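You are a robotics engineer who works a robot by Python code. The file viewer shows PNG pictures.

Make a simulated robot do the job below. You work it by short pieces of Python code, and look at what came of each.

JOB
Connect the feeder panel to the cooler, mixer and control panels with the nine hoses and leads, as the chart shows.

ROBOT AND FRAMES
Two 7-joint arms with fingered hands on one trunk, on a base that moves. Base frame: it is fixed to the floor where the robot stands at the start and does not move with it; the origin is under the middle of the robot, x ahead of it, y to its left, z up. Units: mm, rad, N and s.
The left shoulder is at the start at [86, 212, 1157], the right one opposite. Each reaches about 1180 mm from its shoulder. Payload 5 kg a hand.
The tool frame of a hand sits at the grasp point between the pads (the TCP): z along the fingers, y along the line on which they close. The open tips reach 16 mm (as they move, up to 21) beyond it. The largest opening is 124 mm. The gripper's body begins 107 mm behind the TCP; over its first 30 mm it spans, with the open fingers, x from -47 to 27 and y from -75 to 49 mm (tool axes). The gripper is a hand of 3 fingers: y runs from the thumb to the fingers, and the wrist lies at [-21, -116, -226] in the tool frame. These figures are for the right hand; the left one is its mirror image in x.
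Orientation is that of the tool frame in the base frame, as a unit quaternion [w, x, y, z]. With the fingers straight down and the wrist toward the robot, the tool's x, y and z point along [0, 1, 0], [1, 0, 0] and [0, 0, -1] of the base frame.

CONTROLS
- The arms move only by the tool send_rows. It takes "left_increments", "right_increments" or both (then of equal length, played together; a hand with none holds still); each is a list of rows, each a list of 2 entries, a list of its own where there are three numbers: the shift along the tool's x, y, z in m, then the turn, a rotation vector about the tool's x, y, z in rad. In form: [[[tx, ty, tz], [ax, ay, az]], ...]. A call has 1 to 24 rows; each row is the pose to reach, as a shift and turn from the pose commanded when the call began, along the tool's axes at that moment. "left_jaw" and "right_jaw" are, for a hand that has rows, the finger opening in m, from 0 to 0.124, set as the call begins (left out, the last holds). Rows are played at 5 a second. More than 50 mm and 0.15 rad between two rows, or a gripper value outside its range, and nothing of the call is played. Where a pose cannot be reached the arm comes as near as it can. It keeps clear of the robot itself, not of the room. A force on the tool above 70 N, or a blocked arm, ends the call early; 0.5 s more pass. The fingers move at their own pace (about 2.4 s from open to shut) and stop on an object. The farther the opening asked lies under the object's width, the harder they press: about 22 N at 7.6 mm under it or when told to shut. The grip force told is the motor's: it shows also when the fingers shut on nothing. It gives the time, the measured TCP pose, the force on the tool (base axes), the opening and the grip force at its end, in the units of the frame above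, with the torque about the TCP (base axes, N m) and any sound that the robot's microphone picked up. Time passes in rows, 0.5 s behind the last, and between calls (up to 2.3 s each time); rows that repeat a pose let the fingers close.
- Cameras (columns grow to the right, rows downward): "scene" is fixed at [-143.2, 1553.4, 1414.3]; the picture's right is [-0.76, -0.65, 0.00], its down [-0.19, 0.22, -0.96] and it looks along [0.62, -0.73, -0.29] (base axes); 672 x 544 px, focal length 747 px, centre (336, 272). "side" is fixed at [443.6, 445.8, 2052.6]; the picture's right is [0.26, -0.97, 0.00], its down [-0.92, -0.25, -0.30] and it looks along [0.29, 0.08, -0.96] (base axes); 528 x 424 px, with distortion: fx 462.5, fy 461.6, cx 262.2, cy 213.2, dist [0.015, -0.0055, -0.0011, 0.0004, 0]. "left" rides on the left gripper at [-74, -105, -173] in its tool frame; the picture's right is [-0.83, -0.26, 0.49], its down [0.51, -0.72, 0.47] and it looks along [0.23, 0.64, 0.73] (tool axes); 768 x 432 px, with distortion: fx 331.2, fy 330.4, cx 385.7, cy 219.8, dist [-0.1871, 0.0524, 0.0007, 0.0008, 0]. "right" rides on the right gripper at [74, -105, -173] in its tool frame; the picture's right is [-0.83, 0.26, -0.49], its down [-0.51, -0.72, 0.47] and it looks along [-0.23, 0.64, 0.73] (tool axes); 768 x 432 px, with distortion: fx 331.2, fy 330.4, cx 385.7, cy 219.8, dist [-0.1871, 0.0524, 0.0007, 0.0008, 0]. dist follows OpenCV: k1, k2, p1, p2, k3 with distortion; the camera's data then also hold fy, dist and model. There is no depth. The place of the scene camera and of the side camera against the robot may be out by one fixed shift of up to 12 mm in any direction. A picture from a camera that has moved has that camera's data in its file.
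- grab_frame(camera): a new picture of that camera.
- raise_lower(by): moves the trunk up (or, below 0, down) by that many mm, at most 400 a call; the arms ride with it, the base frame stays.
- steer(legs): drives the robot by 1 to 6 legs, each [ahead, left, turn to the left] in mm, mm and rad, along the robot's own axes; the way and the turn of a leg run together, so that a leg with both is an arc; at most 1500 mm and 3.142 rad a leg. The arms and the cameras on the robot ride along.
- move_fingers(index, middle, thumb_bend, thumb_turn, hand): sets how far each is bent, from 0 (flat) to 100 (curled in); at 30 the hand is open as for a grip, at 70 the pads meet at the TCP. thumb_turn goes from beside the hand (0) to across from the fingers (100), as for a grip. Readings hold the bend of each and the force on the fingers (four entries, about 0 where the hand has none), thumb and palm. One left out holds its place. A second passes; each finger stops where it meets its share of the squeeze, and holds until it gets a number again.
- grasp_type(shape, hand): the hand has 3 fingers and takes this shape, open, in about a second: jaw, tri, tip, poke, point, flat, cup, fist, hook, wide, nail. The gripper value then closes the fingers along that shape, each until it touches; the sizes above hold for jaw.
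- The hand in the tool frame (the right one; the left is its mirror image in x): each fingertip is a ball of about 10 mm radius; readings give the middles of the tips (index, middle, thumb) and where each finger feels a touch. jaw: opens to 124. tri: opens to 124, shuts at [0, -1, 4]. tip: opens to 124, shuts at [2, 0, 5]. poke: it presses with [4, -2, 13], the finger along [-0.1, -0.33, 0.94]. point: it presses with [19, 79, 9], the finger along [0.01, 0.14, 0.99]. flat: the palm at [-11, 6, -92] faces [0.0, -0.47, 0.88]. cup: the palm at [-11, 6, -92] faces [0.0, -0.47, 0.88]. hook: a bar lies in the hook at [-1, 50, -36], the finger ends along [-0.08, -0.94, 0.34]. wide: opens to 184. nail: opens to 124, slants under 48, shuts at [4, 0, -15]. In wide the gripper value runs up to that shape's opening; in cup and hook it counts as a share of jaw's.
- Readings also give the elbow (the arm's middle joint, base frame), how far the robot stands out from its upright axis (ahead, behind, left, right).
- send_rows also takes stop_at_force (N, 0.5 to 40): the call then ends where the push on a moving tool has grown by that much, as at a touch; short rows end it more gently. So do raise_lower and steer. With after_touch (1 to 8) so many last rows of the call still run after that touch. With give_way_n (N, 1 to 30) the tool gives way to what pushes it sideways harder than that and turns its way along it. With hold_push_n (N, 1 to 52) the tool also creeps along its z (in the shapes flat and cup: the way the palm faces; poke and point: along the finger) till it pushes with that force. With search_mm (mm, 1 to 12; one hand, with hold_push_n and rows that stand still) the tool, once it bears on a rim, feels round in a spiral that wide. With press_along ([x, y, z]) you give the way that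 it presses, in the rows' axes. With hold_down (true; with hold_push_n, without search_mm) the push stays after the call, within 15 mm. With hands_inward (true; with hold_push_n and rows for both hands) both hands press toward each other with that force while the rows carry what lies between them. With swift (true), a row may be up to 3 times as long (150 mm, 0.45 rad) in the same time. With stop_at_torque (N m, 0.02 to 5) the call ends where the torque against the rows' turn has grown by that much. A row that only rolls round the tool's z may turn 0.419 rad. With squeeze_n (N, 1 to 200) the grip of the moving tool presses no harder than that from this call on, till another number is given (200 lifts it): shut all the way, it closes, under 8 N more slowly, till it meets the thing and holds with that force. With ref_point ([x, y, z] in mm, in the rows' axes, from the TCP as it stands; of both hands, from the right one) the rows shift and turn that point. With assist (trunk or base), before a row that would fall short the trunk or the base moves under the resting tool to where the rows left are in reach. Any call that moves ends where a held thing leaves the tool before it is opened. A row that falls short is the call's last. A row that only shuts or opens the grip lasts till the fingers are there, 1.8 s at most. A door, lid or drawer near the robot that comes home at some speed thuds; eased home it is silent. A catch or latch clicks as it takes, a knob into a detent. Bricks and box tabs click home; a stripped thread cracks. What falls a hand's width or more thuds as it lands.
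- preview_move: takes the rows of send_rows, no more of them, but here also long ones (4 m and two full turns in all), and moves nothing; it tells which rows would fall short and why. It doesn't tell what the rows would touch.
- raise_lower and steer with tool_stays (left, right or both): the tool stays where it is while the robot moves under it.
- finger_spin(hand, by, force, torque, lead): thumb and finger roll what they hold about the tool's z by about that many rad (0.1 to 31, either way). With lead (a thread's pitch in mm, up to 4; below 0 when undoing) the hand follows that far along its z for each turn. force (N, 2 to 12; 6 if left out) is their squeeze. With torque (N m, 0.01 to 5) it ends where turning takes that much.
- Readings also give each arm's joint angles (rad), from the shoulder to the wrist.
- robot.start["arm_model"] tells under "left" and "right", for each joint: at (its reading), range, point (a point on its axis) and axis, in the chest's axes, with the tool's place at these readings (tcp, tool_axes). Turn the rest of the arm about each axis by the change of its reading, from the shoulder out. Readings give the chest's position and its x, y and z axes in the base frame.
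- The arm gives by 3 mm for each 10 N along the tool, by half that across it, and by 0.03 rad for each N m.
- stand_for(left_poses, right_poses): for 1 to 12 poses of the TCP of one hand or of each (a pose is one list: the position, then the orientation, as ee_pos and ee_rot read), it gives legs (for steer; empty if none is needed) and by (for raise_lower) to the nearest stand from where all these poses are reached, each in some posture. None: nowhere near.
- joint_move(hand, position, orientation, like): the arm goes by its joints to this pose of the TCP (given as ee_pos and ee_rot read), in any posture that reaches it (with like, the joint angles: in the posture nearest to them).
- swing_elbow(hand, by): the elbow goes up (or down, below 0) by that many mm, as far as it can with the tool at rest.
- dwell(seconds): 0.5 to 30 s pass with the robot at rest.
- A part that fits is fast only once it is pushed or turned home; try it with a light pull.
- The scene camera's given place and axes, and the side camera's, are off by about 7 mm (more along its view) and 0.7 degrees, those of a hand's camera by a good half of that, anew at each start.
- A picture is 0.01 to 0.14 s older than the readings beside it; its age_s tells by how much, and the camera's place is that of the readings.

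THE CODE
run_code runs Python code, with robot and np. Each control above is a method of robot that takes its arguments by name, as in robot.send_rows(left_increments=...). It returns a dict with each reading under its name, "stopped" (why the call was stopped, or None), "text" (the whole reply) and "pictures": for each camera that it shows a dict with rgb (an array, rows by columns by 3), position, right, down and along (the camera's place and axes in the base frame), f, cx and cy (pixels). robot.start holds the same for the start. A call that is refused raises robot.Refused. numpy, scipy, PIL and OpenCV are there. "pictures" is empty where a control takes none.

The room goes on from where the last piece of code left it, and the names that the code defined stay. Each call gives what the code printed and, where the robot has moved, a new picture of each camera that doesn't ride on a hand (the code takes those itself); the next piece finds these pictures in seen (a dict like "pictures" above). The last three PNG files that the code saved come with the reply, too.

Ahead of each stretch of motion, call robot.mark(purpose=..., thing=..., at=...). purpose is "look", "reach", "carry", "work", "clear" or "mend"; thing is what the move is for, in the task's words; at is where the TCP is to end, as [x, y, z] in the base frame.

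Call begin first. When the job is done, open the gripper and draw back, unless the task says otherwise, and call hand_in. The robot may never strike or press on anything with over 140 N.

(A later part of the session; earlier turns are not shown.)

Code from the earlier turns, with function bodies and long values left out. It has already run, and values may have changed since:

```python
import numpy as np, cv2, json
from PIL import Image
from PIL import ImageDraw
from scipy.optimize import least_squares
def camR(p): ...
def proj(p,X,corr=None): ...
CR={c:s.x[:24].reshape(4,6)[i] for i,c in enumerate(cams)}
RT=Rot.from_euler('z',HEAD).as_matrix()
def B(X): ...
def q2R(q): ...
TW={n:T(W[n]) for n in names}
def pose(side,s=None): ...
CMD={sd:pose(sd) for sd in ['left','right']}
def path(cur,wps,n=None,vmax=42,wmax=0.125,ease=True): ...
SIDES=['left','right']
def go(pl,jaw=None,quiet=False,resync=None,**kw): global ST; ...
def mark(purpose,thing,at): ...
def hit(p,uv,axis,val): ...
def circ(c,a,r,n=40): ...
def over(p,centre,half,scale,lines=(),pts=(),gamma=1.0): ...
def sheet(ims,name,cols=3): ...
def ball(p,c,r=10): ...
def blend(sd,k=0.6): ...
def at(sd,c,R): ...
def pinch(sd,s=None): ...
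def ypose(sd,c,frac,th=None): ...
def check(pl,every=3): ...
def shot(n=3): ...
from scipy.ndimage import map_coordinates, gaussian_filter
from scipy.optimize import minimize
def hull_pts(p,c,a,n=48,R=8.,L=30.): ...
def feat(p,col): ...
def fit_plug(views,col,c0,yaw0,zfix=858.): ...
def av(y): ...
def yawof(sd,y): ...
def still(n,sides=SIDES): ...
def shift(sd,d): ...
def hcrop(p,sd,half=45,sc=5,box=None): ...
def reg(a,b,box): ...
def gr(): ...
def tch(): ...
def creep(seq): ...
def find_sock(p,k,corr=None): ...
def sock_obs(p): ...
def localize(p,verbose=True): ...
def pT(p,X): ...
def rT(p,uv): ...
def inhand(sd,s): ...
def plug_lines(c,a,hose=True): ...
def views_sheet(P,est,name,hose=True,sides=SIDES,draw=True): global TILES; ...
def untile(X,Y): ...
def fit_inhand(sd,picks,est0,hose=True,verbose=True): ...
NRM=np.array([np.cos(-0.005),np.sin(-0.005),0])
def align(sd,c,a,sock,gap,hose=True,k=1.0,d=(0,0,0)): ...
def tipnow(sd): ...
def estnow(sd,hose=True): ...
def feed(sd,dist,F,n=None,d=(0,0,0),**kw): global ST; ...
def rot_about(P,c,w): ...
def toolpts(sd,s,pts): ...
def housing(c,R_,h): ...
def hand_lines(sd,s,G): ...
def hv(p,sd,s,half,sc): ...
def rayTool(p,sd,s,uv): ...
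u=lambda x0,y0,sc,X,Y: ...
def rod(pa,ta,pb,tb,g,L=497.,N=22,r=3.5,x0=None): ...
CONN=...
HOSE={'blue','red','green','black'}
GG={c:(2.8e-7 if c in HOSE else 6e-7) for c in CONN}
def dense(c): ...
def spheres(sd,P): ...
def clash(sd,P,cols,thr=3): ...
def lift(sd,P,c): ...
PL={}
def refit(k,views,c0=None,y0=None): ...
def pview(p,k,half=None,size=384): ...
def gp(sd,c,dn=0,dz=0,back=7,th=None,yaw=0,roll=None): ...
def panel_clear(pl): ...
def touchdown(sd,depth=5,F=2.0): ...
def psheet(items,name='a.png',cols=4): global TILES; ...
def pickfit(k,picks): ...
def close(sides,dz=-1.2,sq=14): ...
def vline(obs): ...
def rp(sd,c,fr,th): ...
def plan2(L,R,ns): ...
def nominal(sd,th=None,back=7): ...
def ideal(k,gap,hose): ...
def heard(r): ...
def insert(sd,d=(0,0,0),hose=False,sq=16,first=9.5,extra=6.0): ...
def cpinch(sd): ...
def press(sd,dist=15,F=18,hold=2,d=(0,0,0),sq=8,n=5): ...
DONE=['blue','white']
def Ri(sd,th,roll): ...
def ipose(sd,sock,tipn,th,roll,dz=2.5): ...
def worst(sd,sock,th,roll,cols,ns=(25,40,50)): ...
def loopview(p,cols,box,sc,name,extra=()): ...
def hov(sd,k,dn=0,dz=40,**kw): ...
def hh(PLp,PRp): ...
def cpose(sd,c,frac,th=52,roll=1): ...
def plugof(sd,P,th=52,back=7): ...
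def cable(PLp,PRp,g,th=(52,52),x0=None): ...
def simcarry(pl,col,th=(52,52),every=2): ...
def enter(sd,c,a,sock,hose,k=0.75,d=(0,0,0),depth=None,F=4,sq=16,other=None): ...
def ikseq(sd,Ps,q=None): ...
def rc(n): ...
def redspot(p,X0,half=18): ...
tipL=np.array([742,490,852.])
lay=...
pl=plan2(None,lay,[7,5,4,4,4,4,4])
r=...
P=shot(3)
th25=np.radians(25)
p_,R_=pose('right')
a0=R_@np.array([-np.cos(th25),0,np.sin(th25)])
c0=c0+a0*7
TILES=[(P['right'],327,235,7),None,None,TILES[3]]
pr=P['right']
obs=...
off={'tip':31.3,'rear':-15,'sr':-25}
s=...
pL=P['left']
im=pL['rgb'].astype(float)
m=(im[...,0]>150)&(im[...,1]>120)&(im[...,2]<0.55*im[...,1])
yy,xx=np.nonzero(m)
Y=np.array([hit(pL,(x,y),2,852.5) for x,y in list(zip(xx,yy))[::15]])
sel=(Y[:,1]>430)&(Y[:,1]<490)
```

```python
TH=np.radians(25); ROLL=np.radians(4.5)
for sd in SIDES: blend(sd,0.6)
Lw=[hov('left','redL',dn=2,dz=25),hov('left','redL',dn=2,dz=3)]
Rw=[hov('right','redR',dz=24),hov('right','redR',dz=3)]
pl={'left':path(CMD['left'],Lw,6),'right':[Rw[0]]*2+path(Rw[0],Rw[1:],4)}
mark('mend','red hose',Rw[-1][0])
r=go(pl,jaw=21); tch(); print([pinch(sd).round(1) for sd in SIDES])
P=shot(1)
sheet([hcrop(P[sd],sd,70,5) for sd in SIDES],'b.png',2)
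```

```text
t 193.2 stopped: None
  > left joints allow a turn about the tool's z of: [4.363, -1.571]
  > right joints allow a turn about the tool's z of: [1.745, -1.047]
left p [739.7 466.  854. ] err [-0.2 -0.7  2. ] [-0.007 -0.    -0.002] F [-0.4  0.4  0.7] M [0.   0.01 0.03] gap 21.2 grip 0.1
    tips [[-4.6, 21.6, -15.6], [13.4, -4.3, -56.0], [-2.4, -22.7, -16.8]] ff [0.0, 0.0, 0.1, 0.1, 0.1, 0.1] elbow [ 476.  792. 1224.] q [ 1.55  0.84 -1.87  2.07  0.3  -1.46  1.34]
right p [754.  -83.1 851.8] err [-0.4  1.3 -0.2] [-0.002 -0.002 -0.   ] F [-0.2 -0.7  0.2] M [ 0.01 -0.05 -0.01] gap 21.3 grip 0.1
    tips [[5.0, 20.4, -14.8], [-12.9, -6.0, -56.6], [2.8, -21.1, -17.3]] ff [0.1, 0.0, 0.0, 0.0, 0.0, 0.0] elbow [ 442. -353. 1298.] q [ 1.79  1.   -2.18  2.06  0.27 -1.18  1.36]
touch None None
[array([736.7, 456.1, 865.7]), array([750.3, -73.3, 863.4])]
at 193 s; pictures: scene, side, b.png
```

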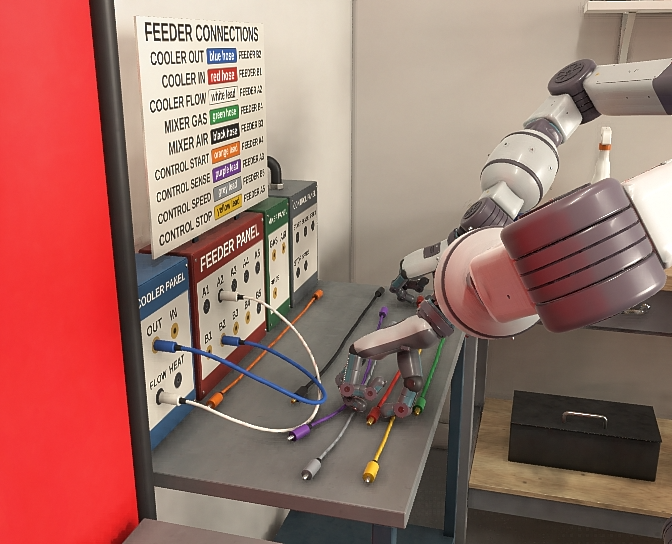

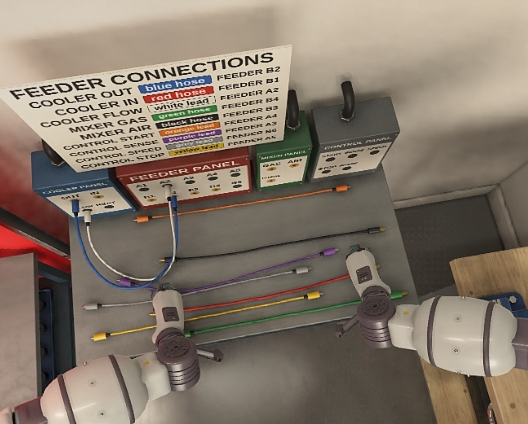

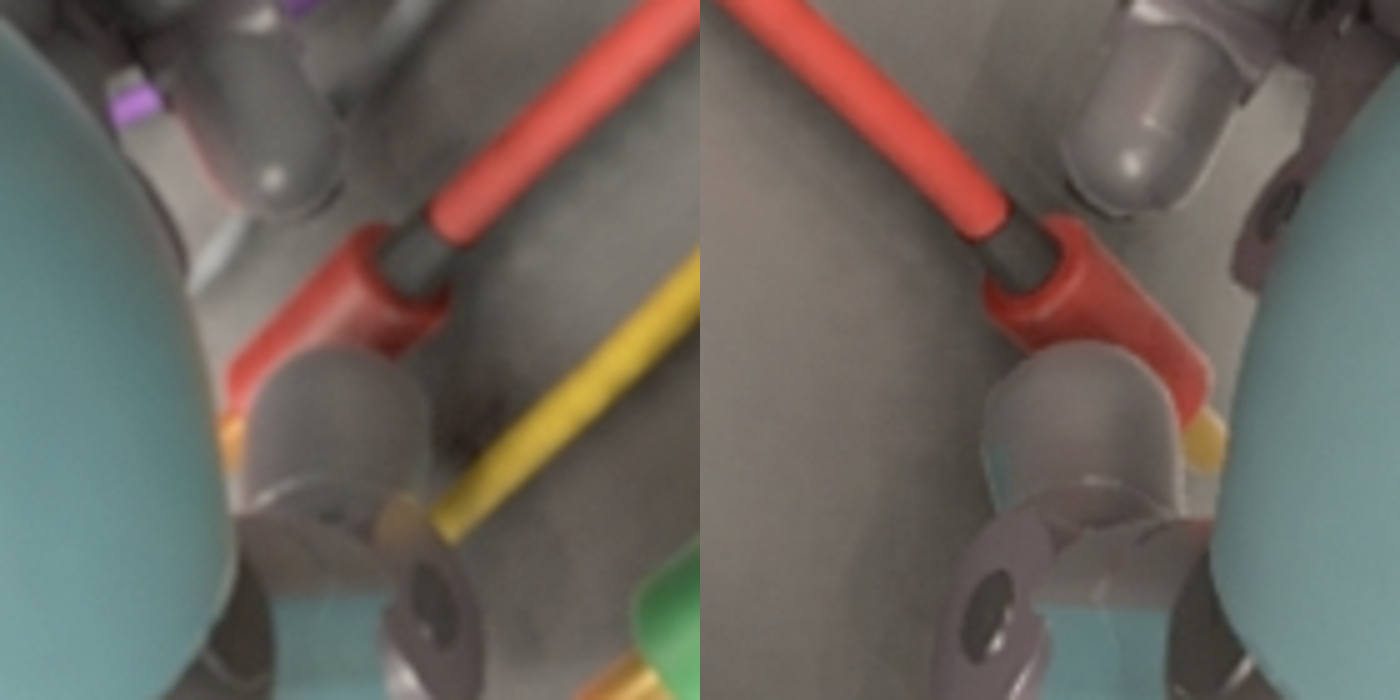

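```python
pl={'left':[shift('left',[2,0,-2]),shift('left',[3,0,-2]),shift('left',[3,0,-2])],'right':[shift('right',[0,0,-1.5])]*3}
r=go(pl,hold_push_n=5); tch(); print([pinch(sd).round(1) for sd in SIDES])
r=go(still(3),jaw=0,squeeze_n=12,hold_push_n=5); tch(); print([pinch(sd).round(1) for sd in SIDES])
P=shot(1)
sheet([hcrop(P[sd],sd,70,5) for sd in SIDES],'b.png',2)
```

```text
t 194.1 stopped: None
  > left joints allow a turn about the tool's z of: [4.363, -1.571]
  > right joints allow a turn about the tool's z of: [1.745, -1.047]
left p [742.5 468.4 848.1] err [-0.4  1.7 -1.9] [-0.006  0.003 -0.001] F [-2.5  1.7  4.7] M [-0.07  0.12  0.01] gap 21.8 grip 0.1
    tips [[-4.6, 21.6, -15.6], [13.4, -4.3, -56.0], [-2.9, -21.2, -16.7]] ff [0.0, 0.1, 0.1, 0.1, 2.4, 0.0] elbow [ 475.  790. 1221.] q [ 1.54  0.84 -1.87  2.05  0.3  -1.45  1.34]
right p [754.  -83.7 849.2] err [-0.5  0.7 -1.3] [-0.002 -0.002 -0.   ] F [-1.6  0.1  4.9] M [ 0.08  0.08 -0.02] gap 21.8 grip 0.1
    tips [[5.0, 20.4, -14.8], [-12.9, -6.0, -56.6], [2.8, -21.1, -17.3]] ff [0.0, 0.1, 0.0, 0.1, 4.7, 0.0] elbow [ 440. -354. 1298.] q [ 1.78  1.   -2.17  2.05  0.26 -1.18  1.37]
touch [None, None, [-8.3, -14.9, -6.5]] [None, None, [10.0, -16.8, -7.3]]
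[array([739.5, 458.5, 859.8]), array([750.2, -73.9, 860.8])]
t 195.4 stopped: None
  > left joints allow a turn about the tool's z of: [4.363, -1.571]
  > right joints allow a turn about the tool's z of: [1.745, -1.047]
left p [743.4 468.1 850.4] err [ 1.  -0.3  2.3] [-0.001 -0.003 -0.001] F [ 0.4 -0.5  3.3] M [-0.06 -0.02  0.01] gap 9.5 grip 12.0
    tips [[-5.9, 13.1, -14.7], [12.2, -5.6, -61.1], [-2.7, -16.9, -16.5]] ff [12.5, 0.1, 0.0, 0.0, 9.5, 0.0] elbow [ 473.  789. 1224.] q [ 1.54  0.84 -1.87  2.05  0.29 -1.45  1.34]
right p [756.3 -84.9 849. ] err [ 2.3 -1.3 -0.2] [ 0.001 -0.002 -0.001] F [0.9 0.3 4.6] M [ 0.06 -0.05 -0.07] gap 11.5 grip 11.6
    tips [[6.0, 13.4, -15.1], [-12.4, -4.0, -61.7], [1.9, -17.5, -17.0]] ff [11.4, 0.0, 0.1, 0.0, 8.2, 0.1] elbow [ 444. -351. 1296.] q [ 1.78  1.   -2.17  2.05  0.26 -1.18  1.37]
touch [[-4.2, 5.4, -10.2], None, [-1.8, -9.1, -13.1]] [[6.1, 6.8, -10.3], None, [1.7, -8.4, -13.3]]
[array([740.4, 458.1, 862.1]), array([752.5, -75.2, 860.6])]
at 196 s; pictures: scene, side, b.png
```

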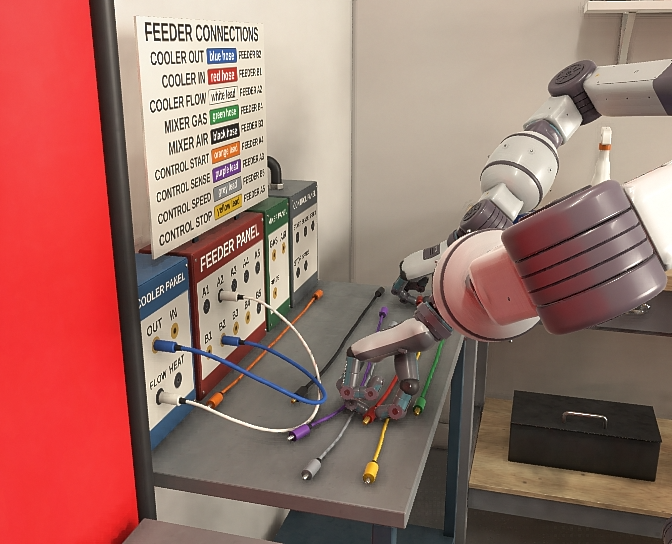

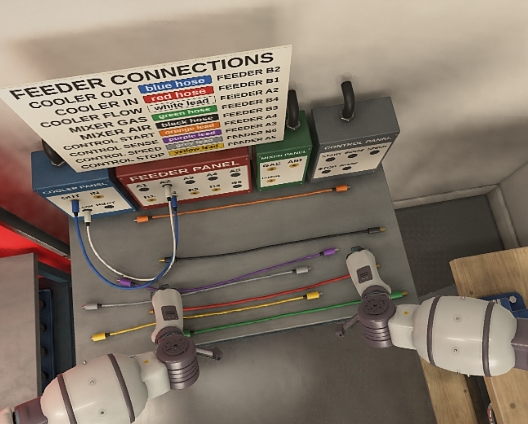

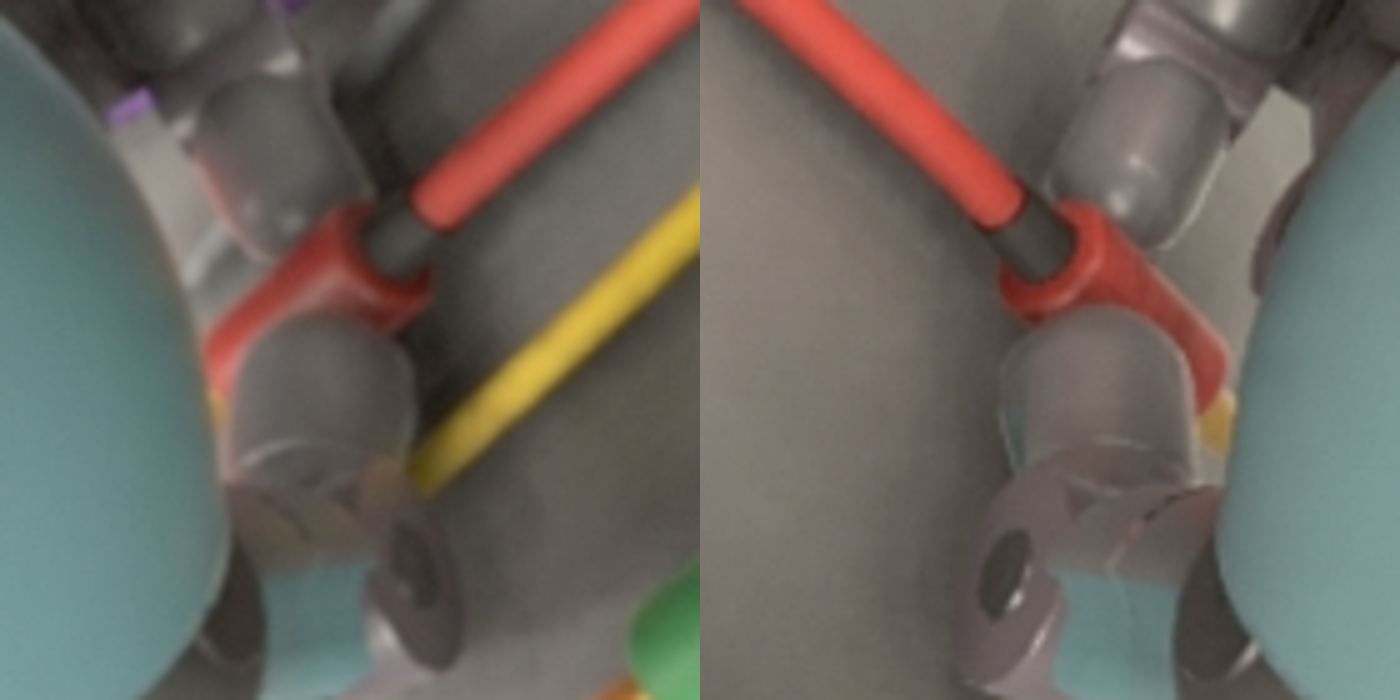

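```python
print([cpinch(sd).round(1) for sd in SIDES])
Lw=[cpose('left',[738,456,875],0.03,25,4.5),cpose('left',[738,455,920],0.06,25,3)]
Rw=[cpose('right',[751,-73,875],0.07,25,4.5),cpose('right',[750,-68,920],0.08,25,3)]
pl=plan2(Lw,Rw,[2,2])
mark('carry','red hose to COOLER IN',ipose('left','IN',60,25,-12)[0])
r=go(pl); tch()
P=shot(1)
sheet([hcrop(P[sd],sd,70,5) for sd in SIDES],'b.png',2)
```

```text
[array([740.4, 458.1, 862.1]), array([752.5, -75.2, 860.6])]
left max step 27.6 0.038
right max step 27.4 0.021
t 197.0 stopped: None
  > left joints allow a turn about the tool's z of: [4.189, -0.698]
  > right joints allow a turn about the tool's z of: [1.745, -4.189]
left p [740.6 465.  906.9] err [-0.4  0.1 -1.4] [0.007 0.001 0.007] F [ 0.3 -0.8 -0.3] M [ 0.01 -0.   -0.01] gap 7.3 grip 5.8
    tips [[-6.0, 13.0, -13.4], [13.3, -3.0, -72.1], [-0.8, -17.6, -16.1]] ff [5.9, 0.0, 0.0, 0.0, 5.8, 0.0] elbow [ 474.  795. 1248.] q [ 1.62  0.86 -1.83  2.13  0.4  -1.49  1.25]
right p [753.6 -77.3 905.1] err [ 0.2  0.5 -3.2] [-0.005  0.001 -0.002] F [ 0.1  0.2 -0.3] M [-0.    0.01  0.  ] gap 9.3 grip 6.0
    tips [[5.2, 14.1, -13.6], [-11.9, -2.8, -69.8], [1.9, -17.5, -17.0]] ff [4.4, 0.1, 0.0, 0.1, 4.3, 0.0] elbow [ 434. -358. 1327.] q [ 1.88  1.03 -2.15  2.12  0.4  -1.23  1.28]
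touch [[-6.3, 6.0, -12.6], None, [-3.2, -8.9, -13.3]] [[6.5, 7.0, -13.6], None, [3.2, -8.1, -13.6]]
at 197 s; pictures: scene, side, b.png
```

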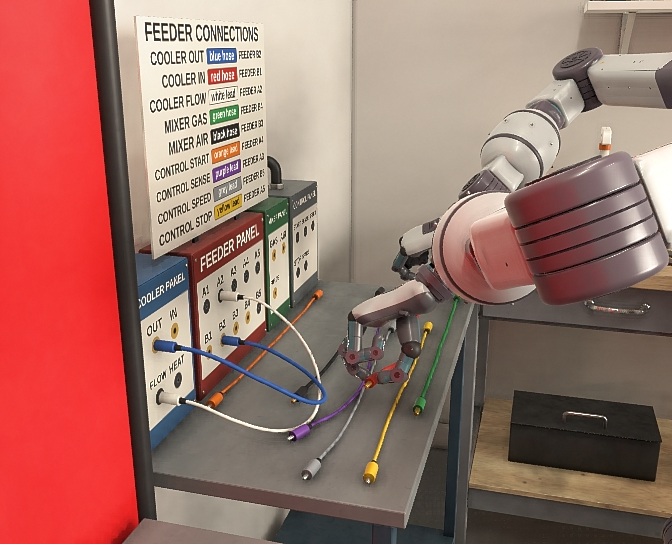

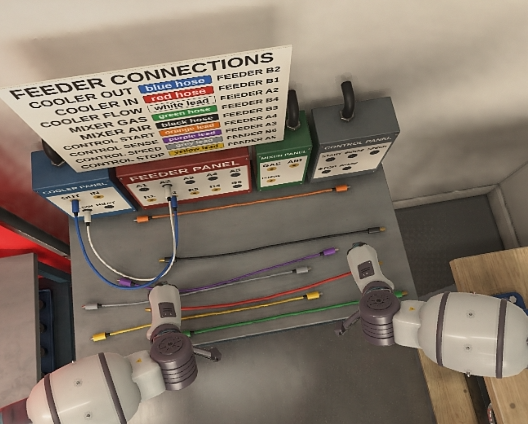

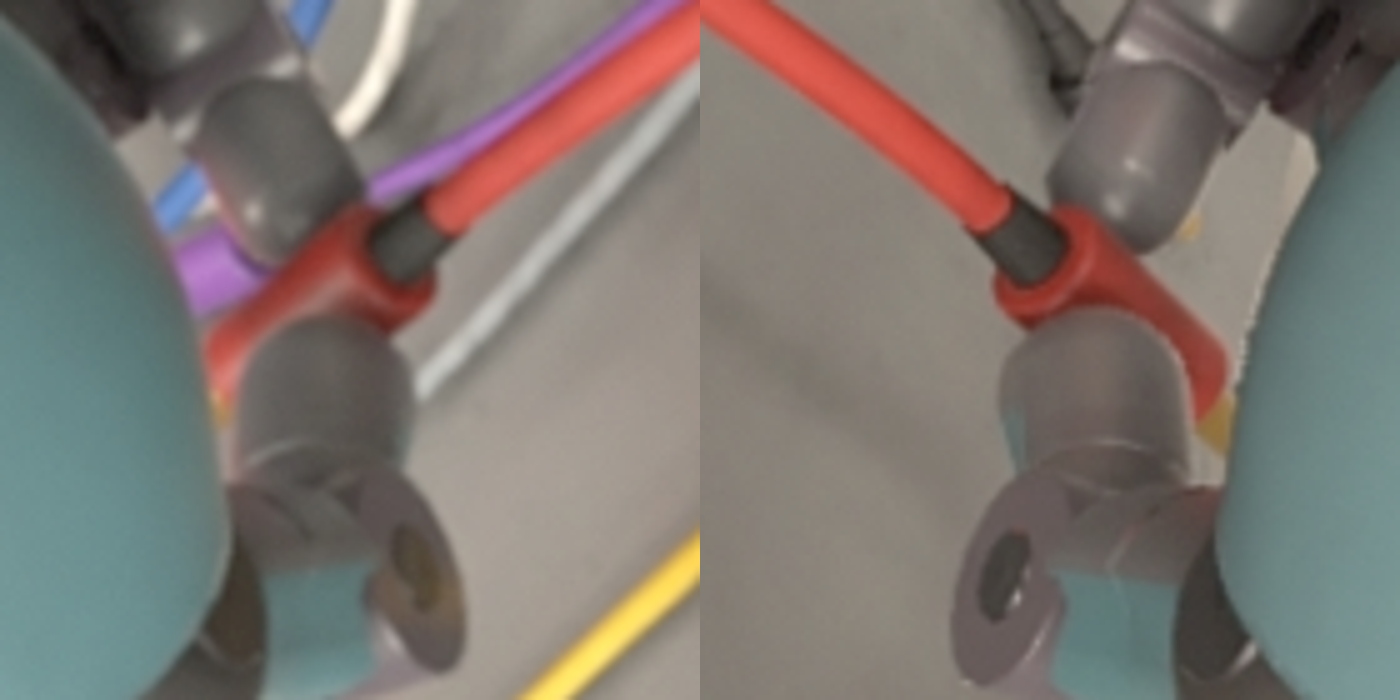

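```python
def endM(X,ta,tb,EI=4600):
    e=np.diff(X,axis=0); h=np.linalg.norm(e,axis=1).mean(); t=e/np.linalg.norm(e,axis=1)[:,None]; out=[]
    for t0,t1 in ((ta,t[0]),(tb,-t[-1])):
        k=(t1-t0)*2/h; side=np.cross([0,0,1],t0); side/=np.linalg.norm(side); up=np.cross(t0,side); out.append((round(EI*k@up),round(EI*k@side)))
    return out
def loads(PLp,PRp,col,th=(25,25),x0=None):
    (c1,a1),(c2,a2)=plugof('left',PLp,th[0]),plugof('right',PRp,th[1]); X=rod(c1-25*a1,-a1,c2-25*a2,-a2,GG[col],x0=x0)
    return endM(X,-a1,-a2,4600 if col in HOSE else 1400),X
print('failed',loads(ipose('left','IN',60,52,-14),cpose('right',[940,388,1075],1.0),'red',(52,52))[0])
for col in CONN:
    a_,b_=CONN[col]; print(col,loads(ipose('left',a_ if TW[a_][1]>TW[b_][1] else b_,60,25,0),ipose('right',b_ if TW[a_][1]>TW[b_][1] else a_,60,25,0),col)[0])
LI=ipose('left','IN',60,25,-12)
for c_,fr,pit in (([800,200,1100],0.4,20),([800,200,1150],0.4,30),([830,240,1150],0.55,30),([850,260,1130],0.7,30),([850,260,1180],0.7,40),([780,180,1170],0.3,30),([900,300,1150],0.9,40),([900,320,1200],0.9,45)):
    m,X=loads(LI,cpose('right',c_,fr,25+pit),'red'); print(c_,fr,pit,m,X[X[:,2].argmin()].round())
```

```text
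failed [(-37, -7), (-30, 13)]
blue [(-34, -1), (-30, -8)]
red [(-21, -25), (-42, 14)]
white [(-16, 4), (-18, 1)]
green [(-38, -8), (-27, 19)]
black [(-27, 18), (-36, -10)]
orange [(-18, 8), (-18, -8)]
purple [(-14, 26), (-14, -26)]
grey [(-12, 18), (-20, -15)]
yellow [(-19, 1), (-16, -5)]
[800, 200, 1100] 0.4 20 [(-26, 22), (-24, -9)] [773. 459. 971.]
[800, 200, 1150] 0.4 30 [(-19, 30), (-19, -12)] [805. 484. 986.]
[830, 240, 1150] 0.55 30 [(-26, 19), (-21, -5)] [785. 480. 976.]
[850, 260, 1130] 0.7 30 [(-30, 15), (-21, -6)] [772. 466. 964.]
[850, 260, 1180] 0.7 40 [(-25, 23), (-16, -7)] [803. 490. 980.]
[780, 180, 1170] 0.3 30 [(-10, 41), (-18, -17)] [857. 522. 998.]
[900, 300, 1150] 0.9 40 [(-34, 15), (-14, -1)] [792. 478. 960.]
[900, 320, 1200] 0.9 45 [(-29, 17), (-10, 3)] [803. 493. 976.]
at 197 s; pictures: none, as the robot has not moved
```

```python
RB=ipose('right','B1',60,25,-15)
for c_,fr,pit in (([860,660,900],1,0),([800,680,900],0.8,0),([760,700,930],0.6,10),([760,720,1000],0.5,15),([780,720,1060],0.5,25),([820,680,1060],0.7,25),([800,690,1100],0.6,35),([740,720,1100],0.4,35),([880,640,1080],0.9,30),([700,700,1000],0.4,15),([700,680,920],0.4,5)):
    Lp=cpose('left',c_,fr,25+pit); m,X=loads(Lp,RB,'red'); print(c_,fr,pit,m,X[X[:,2].argmin()].round(),X[:,0].min().round(),hh(Lp,RB)[0],clash('left',Lp,DONE),round(np.linalg.norm(X[:,None]-dense('blue')[0][None],axis=2).min()))
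for rr in (-8,-12,-16,-20): print(rr,worst('right','B1',25,rr,DONE,ns=(28,34,42,50,60)))
```

```text
Traceback (most recent call last):
  File "code106", line 4, in <module>
    Lp=cpose('left',c_,fr,25+pit); m,X=loads(Lp,RB,'red'); print(c_,fr,pit,m,X[X[:,2].argmin()].round(),X[:,0].min().round(),hh(Lp,RB)[0],clash('left',Lp,DONE),round(np.linalg.norm(X[:,None]-dense('blue')[0][None],axis=2).min()))
                                                                                                                                          ~~~~~^^^^^^^^^^^^^^^^
  File "code47", line 14, in clash
    D,rr=dense(c); d=np.linalg.norm(S[:,None]-D[None],axis=2)-HR[:,None]-rr[None]; i,j=np.unravel_index(d.argmin(),d.shape)
         ~~~~~^^^
  File "code47", line 6, in dense
    pl_=np.array([TW[k]+m*d for k in (a,b) for d in (4,10,16,22,34)]); return np.vstack([D,pl_]),np.r_[rr,[8,8,8,8,4.5]*2]
                  ~~~~~^~~~
ValueError: operands could not be broadcast together with shapes (3,) (8,2)
at 197 s; pictures: none, as the robot has not moved
```

```python
import types, builtins, dis
used={}
def gl(code):
    s_={i.argval for i in dis.get_instructions(code) if i.opname=='LOAD_GLOBAL'}
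    for k_ in code.co_consts:
        if isinstance(k_,types.CodeType): s_|=gl(k_)
    return s_
for nm,f in list(globals().items()):
    if isinstance(f,types.FunctionType) and f.__code__.co_filename.startswith('code'):
        for g_ in gl(f.__code__):
            if len(g_)<=3 and g_ in globals() and not isinstance(globals()[g_],(types.FunctionType,types.ModuleType)): used.setdefault(g_,[]).append(nm)
print({k_:v[:6] for k_,v in used.items()})
m=-NRM
for c_,fr,pit in (([860,660,900],1,0),([800,680,900],0.8,0),([760,700,930],0.6,10),([760,720,1000],0.5,15),([780,720,1060],0.5,25),([820,680,1060],0.7,25),([800,690,1100],0.6,35),([740,720,1100],0.4,35),([880,640,1080],0.9,30),([700,700,1000],0.4,15),([700,680,920],0.4,5)):
    Lp=cpose('left',c_,fr,25+pit); mm,X=loads(Lp,RB,'red'); print(c_,fr,pit,mm,X[X[:,2].argmin()].round(),X[:,0].min().round(),hh(Lp,RB)[0],clash('left',Lp,DONE),round(np.linalg.norm(X[:,None]-dense('blue')[0][None],axis=2).min()))
for rr in (-8,-12,-16,-20): print(rr,worst('right','B1',25,rr,DONE,ns=(28,34,42,50,60)))
```

```text
{'Rot': ['proj', 'ray', 'fk', 'ik', 'Rpick', 'quat'], 'P0': ['res', 'onz', 'tp'], 'O': ['res'], 'RT': ['T', 'B', 'pose', 'chest', 'localize'], 'CR': ['onz', 'tp', 'BA', 'pT', 'rT', 'find_sock'], 'AM': ['fk', 'ik', 'family'], 'TW': ['BA', 'pv', 'ip', 'find_sock', 'localize', 'align'], 'W': ['BA'], 'ST': ['pose', 'chest', 'rep', 'tipsW', 'check', 'tch'], 'CMD': ['plan', 'preview', 'rep', 'go', 'blend', 'check'], 'PC': ['at', 'pinch', 'nominal', 'cpinch', 'f', 'plugof'], 'ZP': ['gp'], 'SG': ['gp', 'ypose', 'check', 'yawof', 'toolpts', 'rayTool'], 'TH': ['gp', 'ip', 'ypose', 'nominal'], 'NRM': ['align', 'feed', 'ideal', 'press', 'ipose', 'enter'], 'TIP': ['tipnow'], 'AX': ['estnow'], 'G': ['hv'], 'm': ['dense'], 'HP': ['spheres'],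 'HS': ['clash', 'lift', 'hh'], 'HR': ['clash', 'lift', 'panel_clear', 'hh'], 'PL': ['refit', 'pview', 'psheet', 'pickfit', 'hov'], 'GG': ['simcarry', 'loads']}
[860, 660, 900] 1 0 [(-26, 17), (-30, 9)] [714. 525. 853.] 710.0 110 {} 8
[800, 680, 900] 0.8 0 [(-27, 19), (-30, 11)] [701. 505. 853.] 685.0 148 {} 8
[760, 700, 930] 0.6 10 [(-25, 13), (-33, 9)] [701. 506. 853.] 678.0 175 {} 5
[760, 720, 1000] 0.5 15 [(-30, 7), (-33, 0)] [735. 501. 873.] 689.0 190 {} 10
[780, 720, 1060] 0.5 25 [(-26, 2), (-30, -6)] [772. 489. 889.] 707.0 196 {} 9
[820, 680, 1060] 0.7 25 [(-25, -2), (-34, -2)] [773. 483. 881.] 714.0 155 {} 8
[800, 690, 1100] 0.6 35 [(-20, -2), (-30, -7)] [791. 479. 893.] 717.0 184 {} 10
[740, 720, 1100] 0.4 35 [(-22, 6), (-24, -13)] [791. 484. 902.] 697.0 227 {} 16
[880, 640, 1080] 0.9 30 [(-17, -7), (-37, -2)] [777. 492. 881.] 741.0 120 {} 3
[700, 700, 1000] 0.4 15 [(-31, 12), (-32, 2)] [727. 483. 875.] 654.0 214 {} 9
[700, 680, 920] 0.4 5 [(-27, 10), (-33, 15)] [690. 472. 853.] 648.0 200 {} 7
-8 {'blue': (-1, 'tIP', 22), 'white': (-1, 'tmeta', 60)}
-12 {}
-16 {}
-20 {}
at 197 s; pictures: none, as the robot has not moved
```

```python
def simcarry(pl,col,th=(25,25),every=2):
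    X=None; n_=len(pl['left'])
    for i in range(n_):
        mm,X=loads(pl['left'][i],pl['right'][i],col,th,x0=X)
        if i%every==0 or i==n_-1:
            j=X[:,2].argmin(); Xd=np.vstack([X,(X[1:]+X[:-1])/2]); near={c:round(np.linalg.norm(Xd[:,None]-dense(c)[0][None],axis=2).min()) for c in DONE}
            print(i,mm,'low',X[j].round(),'nmin',X[:,0].min().round(),'len',np.linalg.norm(np.diff(X,axis=0),axis=1).sum().round(),{c:v for c,v in near.items() if v<25},hh(pl['left'][i],pl['right'][i])[0])
Lw=[cpose('left',[735,540,1010],0.25,43),cpose('left',[725,660,1100],0.35,55,-5),cpose('left',[725,730,1150],0.4,62,-12),cpose('left',[745,725,1115],0.42,61,-15),cpose('left',[755,720,1100],0.45,60,-15)]
Rw=[cpose('right',[775,55,1010],0.35,43),cpose('right',[840,250,1080],0.65,50),cpose('right',[915,420,1045],0.9,42,-8),cpose('right',[945,443,960],0.98,31,-13),ipose('right','B1',60,25,-13)]
pl=plan2(Lw,Rw,[5,6,6,4,3]); check(pl); panel_clear(pl); simcarry(pl,'red')
```

```text
left max step 27.5 0.1
right max step 39.7 0.118
rows 24 min hand-hand 270 {'left': ([255.0, 922.0, 1342.0], [2.03, 1.42, -1.97, 2.21, 0.44, -1.03, -0.02]), 'right': ([638.0, 67.0, 1333.0], [1.88, -0.0, -2.13, 1.05, 1.83, -0.54, -0.74])}
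{'left': {'panel': 215.3, 'table': 79.6, 'post': 160}, 'right': {'panel': 37.0, 'table': 59.5, 'post': 229, 'white': (2, 'tIP', 78)}}
0 [(-24, 4), (-23, -3)] low [721. 212. 885.] nmin 720.0 len 497.0 {} 238
2 [(-19, 8), (-18, -7)] low [709. 251. 907.] nmin 707.0 len 497.0 {} 241
4 [(-16, 11), (-16, -11)] low [701. 293. 929.] nmin 699.0 len 497.0 {} 246
6 [(-15, 13), (-16, -12)] low [697. 341. 950.] nmin 692.0 len 497.0 {} 244
8 [(-15, 15), (-16, -12)] low [696. 392. 969.] nmin 686.0 len 497.0 {} 245
10 [(-17, 15), (-17, -12)] low [697. 438. 979.] nmin 682.0 len 497.0 {} 242
12 [(-20, 13), (-18, -11)] low [707. 463. 981.] nmin 678.0 len 497.0 {} 222
14 [(-21, 12), (-19, -11)] low [724. 488. 981.] nmin 677.0 len 497.0 {} 209
16 [(-22, 14), (-19, -14)] low [733. 510. 978.] nmin 677.0 len 497.0 {} 207
18 [(-24, 15), (-19, -16)] low [756. 500. 954.] nmin 682.0 len 497.0 {} 206
20 [(-24, 14), (-21, -16)] low [764. 503. 925.] nmin 691.0 len 497.0 {} 208
22 [(-25, 15), (-21, -17)] low [789. 489. 910.] nmin 697.0 len 497.0 {'blue': 24} 214
23 [(-26, 16), (-21, -17)] low [792. 489. 905.] nmin 699.0 len 497.0 {'blue': 18} 216
at 197 s; pictures: none, as the robot has not moved
```

```python
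Rw[2]=cpose('right',[918,432,1045],0.92,42,-12); Rw[3]=cpose('right',[947,448,962],0.99,31,-15)
pl=plan2(Lw,Rw,[5,6,6,4,3]); panel_clear(pl)
mark('carry','red hose to FEEDER B1',Rw[-1][0])
r=go(pl); tch()
P=shot(3)
for c_ in P: localize(P[c_])
est={sd:nominal(sd) for sd in SIDES}
views_sheet(P,est,'v.png',hose=True,sides=['right'])
```

```text
left max step 27.5 0.1
right max step 41.3 0.118
{'left': {'panel': 215.3, 'table': 79.6, 'post': 160}, 'right': {'panel': 37.0, 'table': 59.5, 'post': 226}}
t 202.5 stopped: None
  > left joints allow a turn about the tool's z of: [2.967, -1.745]
  > right joints allow a turn about the tool's z of: [0.175, -0.873]
left p [ 762.8  731.3 1093.9] err [-2.4  0.1 -2. ] [0.005 0.003 0.009] F [ 0.1 -0.2 -0.8] M [0.08 0.03 0.  ] gap 7.7 grip 5.4
    tips [[-6.0, 13.0, -13.4], [13.2, -3.2, -69.6], [-2.8, -17.5, -16.1]] ff [6.1, 0.0, 0.1, 0.0, 6.0, 0.0] elbow [ 255.  921. 1343.] q [ 2.03  1.41 -1.98  2.21  0.44 -1.04 -0.01]
right p [968.  441.6 908.5] err [-0.2 -1.3 -4. ] [ 0.001  0.001 -0.001] F [-0.1  0.   0.1] M [ 0.02  0.05 -0.04] gap 8.9 grip 5.6
    tips [[6.3, 13.2, -13.4], [-11.9, -2.8, -69.8], [2.7, -16.9, -16.0]] ff [5.5, 0.1, 0.1, 0.1, 5.2, 0.1] elbow [ 636.   48. 1282.] q [ 1.77  0.05 -1.91  1.04  1.59 -0.66 -0.71]
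touch [[-6.1, 5.7, -12.8], None, [-4.0, -9.9, -12.8]] [[6.1, 6.5, -12.4], None, [4.2, -8.9, -13.5]]
scene ['IN', 'HEAT', 'A1', 'A3', 'STOP'] shift [-0.  -0.1 -0. ] [-0.  0.  0.] res 0.18
side ['IN', 'HEAT', 'A1', 'A3', 'A4', 'A5', 'B3', 'B4', 'B5', 'GAS', 'AIR', 'PURGE', 'START', 'SENSE', 'SPEED', 'STOP', 'SPARE'] shift [-0. -0.  0.] [-0. -0.  0.] res 0.23
left ['IN', 'HEAT'] shift [-0.  -0.2 -0. ] [ 0.001 -0.     0.   ] res 0.01
at 202 s; pictures: scene, side, v.png
```

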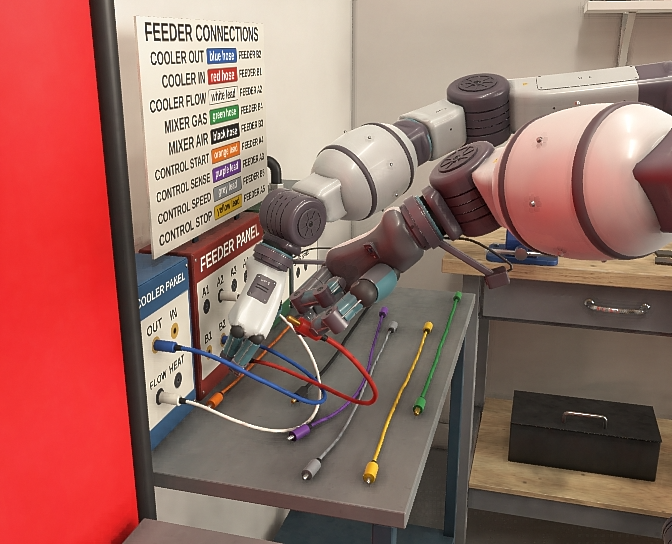

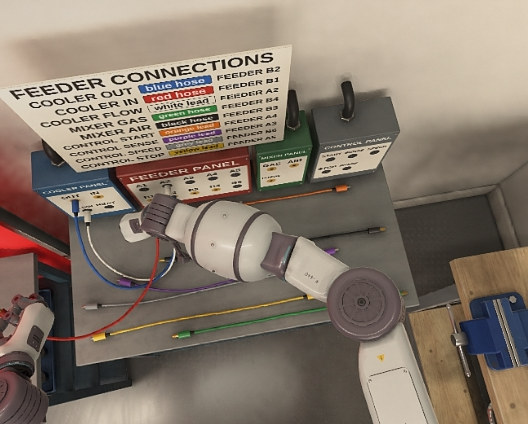

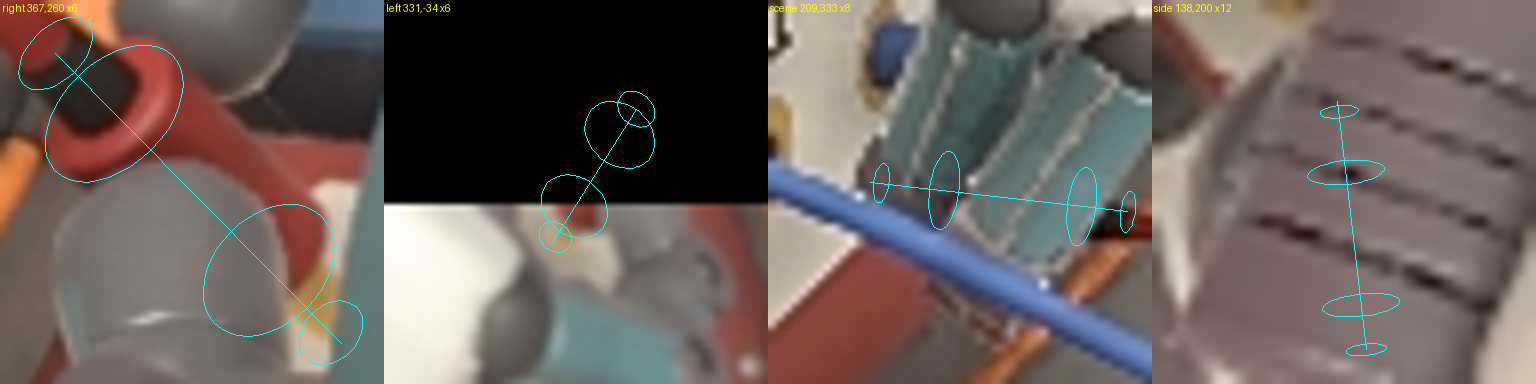

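```python
def markimg(p,pts,sc=2,gamma=0.75):
    img=(255*(p['rgb']/255.)**gamma).astype(np.uint8); im=Image.fromarray(img).resize((img.shape[1]*sc,img.shape[0]*sc),Image.BICUBIC); d=ImageDraw.Draw(im)
    for k_,X in pts.items():
        q=(pT(p,np.array(X,float))+0.5)*sc
        if np.abs(q).max()<3000: d.line([(q[0]-6,q[1]),(q[0]+6,q[1])],fill=(0,255,255)); d.line([(q[0],q[1]-6),(q[0],q[1]+6)],fill=(0,255,255)); d.text((q[0]+6,q[1]+4),k_,fill=(0,255,255))
    return im
markimg(P['right'],TW).save('a.png'); markimg(P['left'],TW).save('b.png')
```

```text
at 202 s; pictures: a.png, b.png
```

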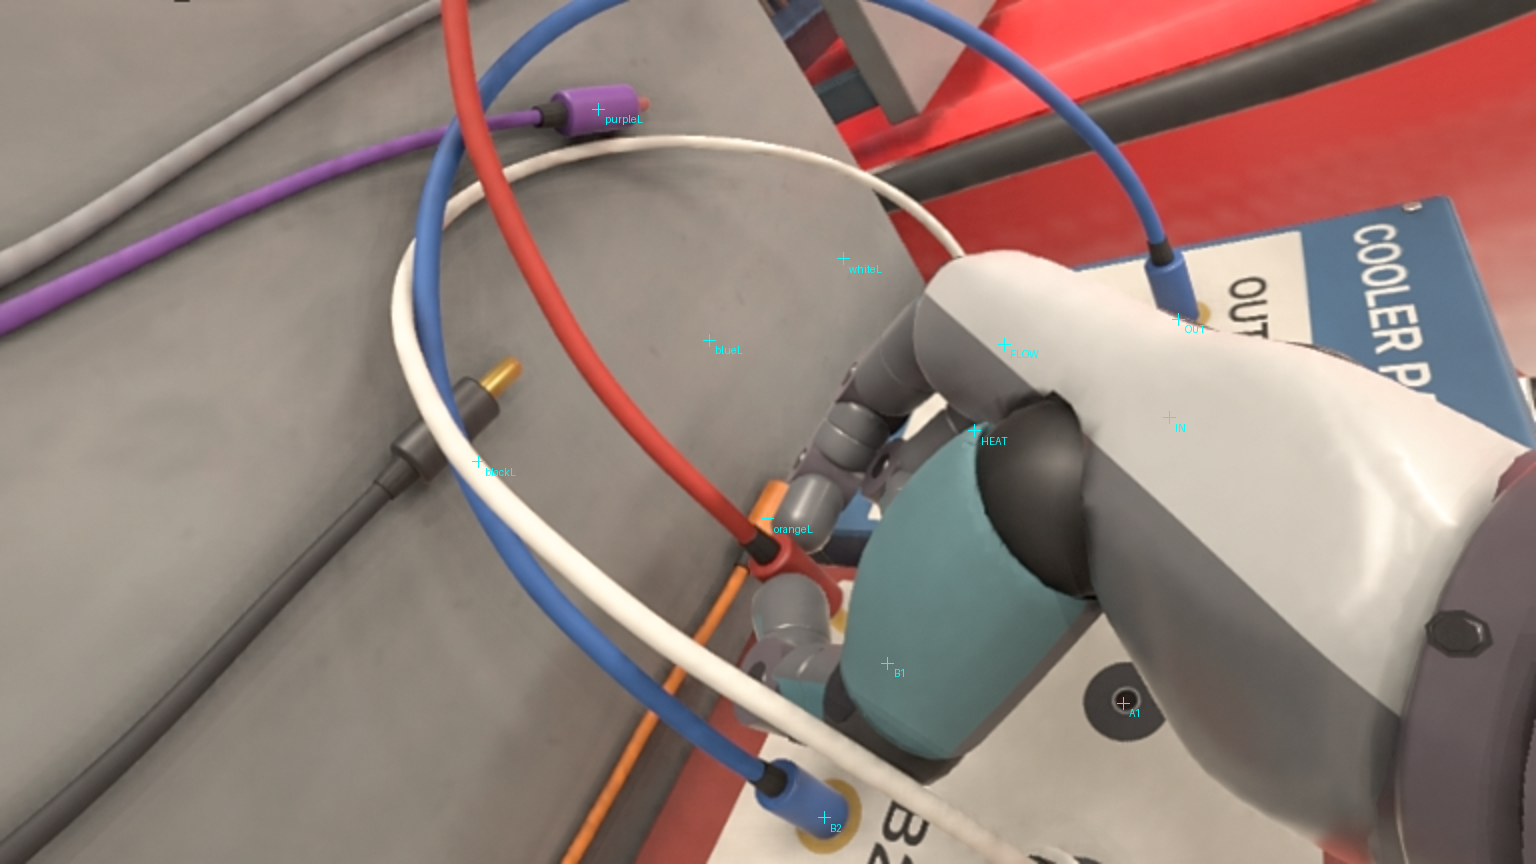

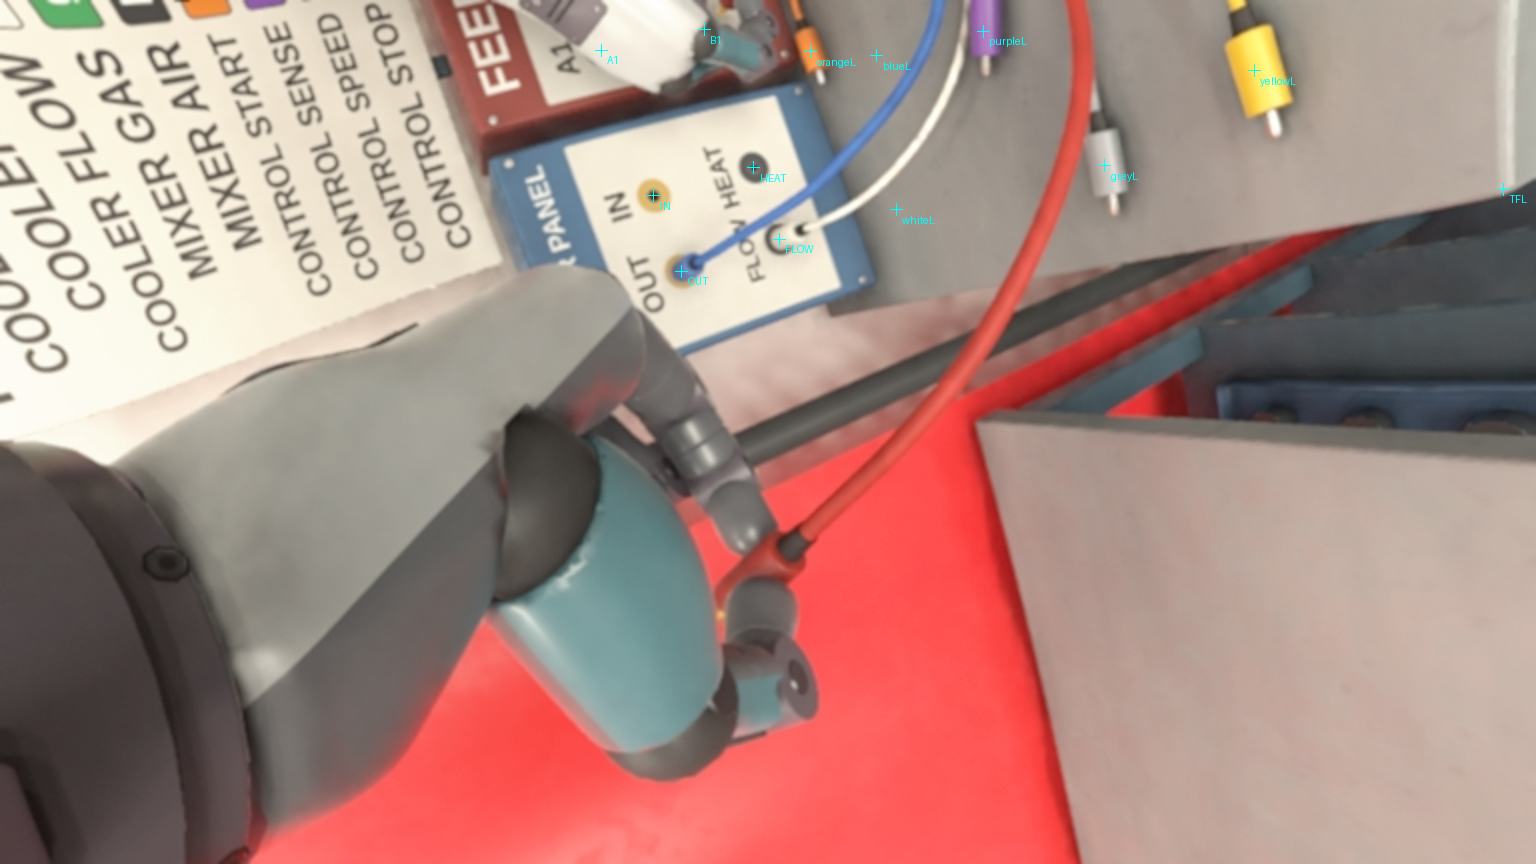

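```python
def find_sock2(p,k,frac=0.55,corr=None):
    corr=CR[p['name']] if corr is None else corr
    q=proj(p,B(circ(TW[k],[1,0,0],12.,72)[:-1]),corr); c=proj(p,B(TW[k]),corr)
    tg=np.roll(q,-1,0)-np.roll(q,1,0); nr=np.stack([tg[:,1],-tg[:,0]],1); nr/=np.linalg.norm(nr,axis=1)[:,None]
    if ((q-c)*nr).sum()<0: nr=-nr
    f=gaussian_filter(p['rgb'][...,2].astype(np.float32),0.6)
    def e(d,dd):
        v=map_coordinates(f,(q+d+nr*dd).T[::-1],order=1)-map_coordinates(f,(q+d-nr*dd).T[::-1],order=1); return np.sort(v)[::-1][:int(len(v)*frac)].mean()
    g=np.array([(a,b) for a in np.arange(-7,7.1,1) for b in np.arange(-7,7.1,1)]); d=g[np.argmax([e(x,1.8) for x in g])]
    d=minimize(lambda x:-e(x,1.2),d,method='Nelder-Mead',options=dict(initial_simplex=np.vstack([d,d+0.5*np.eye(2)]),xatol=0.02,fatol=1e-3)).x
    return c+d,d,e(d,1.8)
def localize2(p,keys,name=None):
    ob=sock_obs(p)
    for k in keys:
        uv,d,sc=find_sock2(p,k); ob[k]=uv; print(k,d.round(1),round(sc))
    c0=CR[p['name']]; X=B(np.array([TW[k] for k in ob])); U=np.array(list(ob.values()))
    s=least_squares(lambda v:np.r_[((proj(p,X,c0+v)-U)/0.4).ravel(),v[:3]/1.2,v[3:]/0.003],np.zeros(6),x_scale=[1,1,1,.003,.003,.003])
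    p['corr']=c0+s.x; print(p['name'],list(ob),'shift',(RT.T@camR(p)@s.x[:3]).round(1),s.x[3:].round(4),'res',np.abs(proj(p,X,p['corr'])-U).max().round(2))
    if name: sheet([over(p,TW[k],32,6,[circ(TW[k],[1,0,0],12.,36)],[TW[k]],gamma=0.75) for k in ob],name,4)
localize2(P['right'],['A1','B2'],'a.png')
def fit_inhand2(sd,picks,hose=True,th=None,verbose=True):
    """as fit_inhand, with the pinch as a prior seen from the hand's own (corrected) camera"""
    off={'tip':15+(16.3 if hose else 12.5),'front':15,'rear':-15,'sr':-25,'mid':0}; c0,a0=nominal(sd,th)
    ax=lambda x:(a0+np.array([0,x[3],x[4]]))/np.linalg.norm(a0+np.array([0,x[3],x[4]]))
    obs=[(k,)+untile(X,Y) for k,X,Y in picks]; p=P[sd]
    pin=c0-7*a0; dv=p['corr']-CR[sd]
    sh=least_squares(lambda d:np.concatenate([proj(p,B(pin+o+d),p['corr'])-proj(p,B(pin+o),CR[sd]) for o in np.vstack([np.eye(3),-np.eye(3)])*60]),np.zeros(3)).x
    def res(x):
        r=[]
        for k,p_,uv in obs:
            s={'scene':0.35,'side':0.25}.get(p_['name'],0.9 if p_['name']==sd else 0.5)
            r+=list((pT(p_,c0+x[:3]+ax(x)*off[k])-uv)/s)
        q=c0+x[:3]-7*ax(x)-(pin+sh)
        return np.r_[r,q/[3,1.0,1.3],x[3]/0.06,x[4]/0.1]
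    s=least_squares(res,np.zeros(5),x_scale=[1,1,1,.03,.03]); c=c0+s.x[:3]; a=ax(s.x)
    if verbose: print(sd,'hand shift',sh.round(1),'c',c.round(1),'yaw,pitch',np.degrees([a[1],a[2]]).round(1),'tip',(c+a*off['tip']).round(1),'res',s.fun.round(1))
    return c,a
views_sheet(P,est,'v.png',hose=True,sides=['right'],draw=False)
```

```text
A1 [ 1.7 -1.5] 87
B2 [ 1.9 -1. ] 86
right ['A1', 'B2'] shift [-0.2 -0.8 -0.5] [-0.    -0.001  0.002] res 0.1
at 202 s; pictures: a.png, v.png
```

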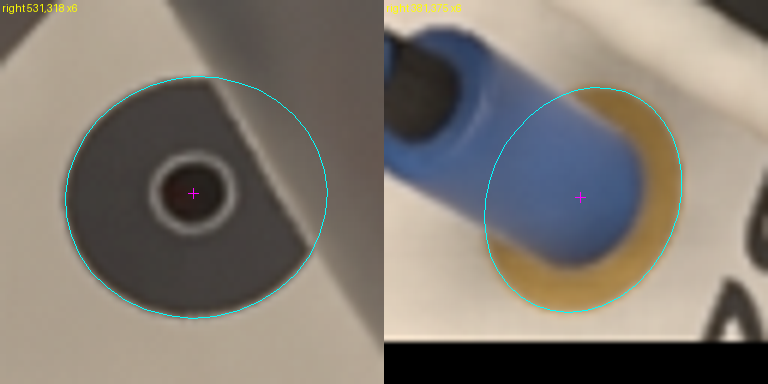

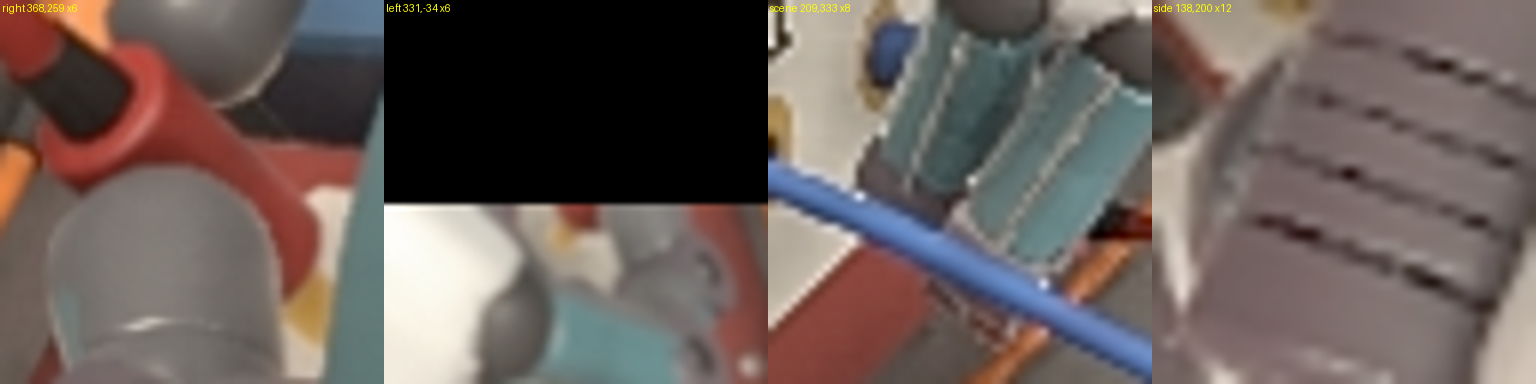

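```python
c,a=fit_inhand2('right',[('rear',103,111),('sr',44,52),('tip',331,338),('tip',559,240),('sr',1123,225)],True)
print(TW['B1'],est['right'])
views_sheet(P,{'right':(c,a)},'v.png',hose=True,sides=['right'])
```

```text
right hand shift [-0.2 -1.  -0.7] c [965.4 442.4 915.5] yaw,pitch [-0.4  0.4] tip [996.7 442.2 915.8] res [-0.1  0.   0.2  0.   0.1  0.9  0.1  0.6  0.9 -0.4  0.2  1.2 -1.4 -0.1  0.1]
[1018.049  443.186  921.943] (array([964.868, 442.224, 917.922]), array([ 1.   , -0.001, -0.001]))
at 202 s; pictures: v.png
```

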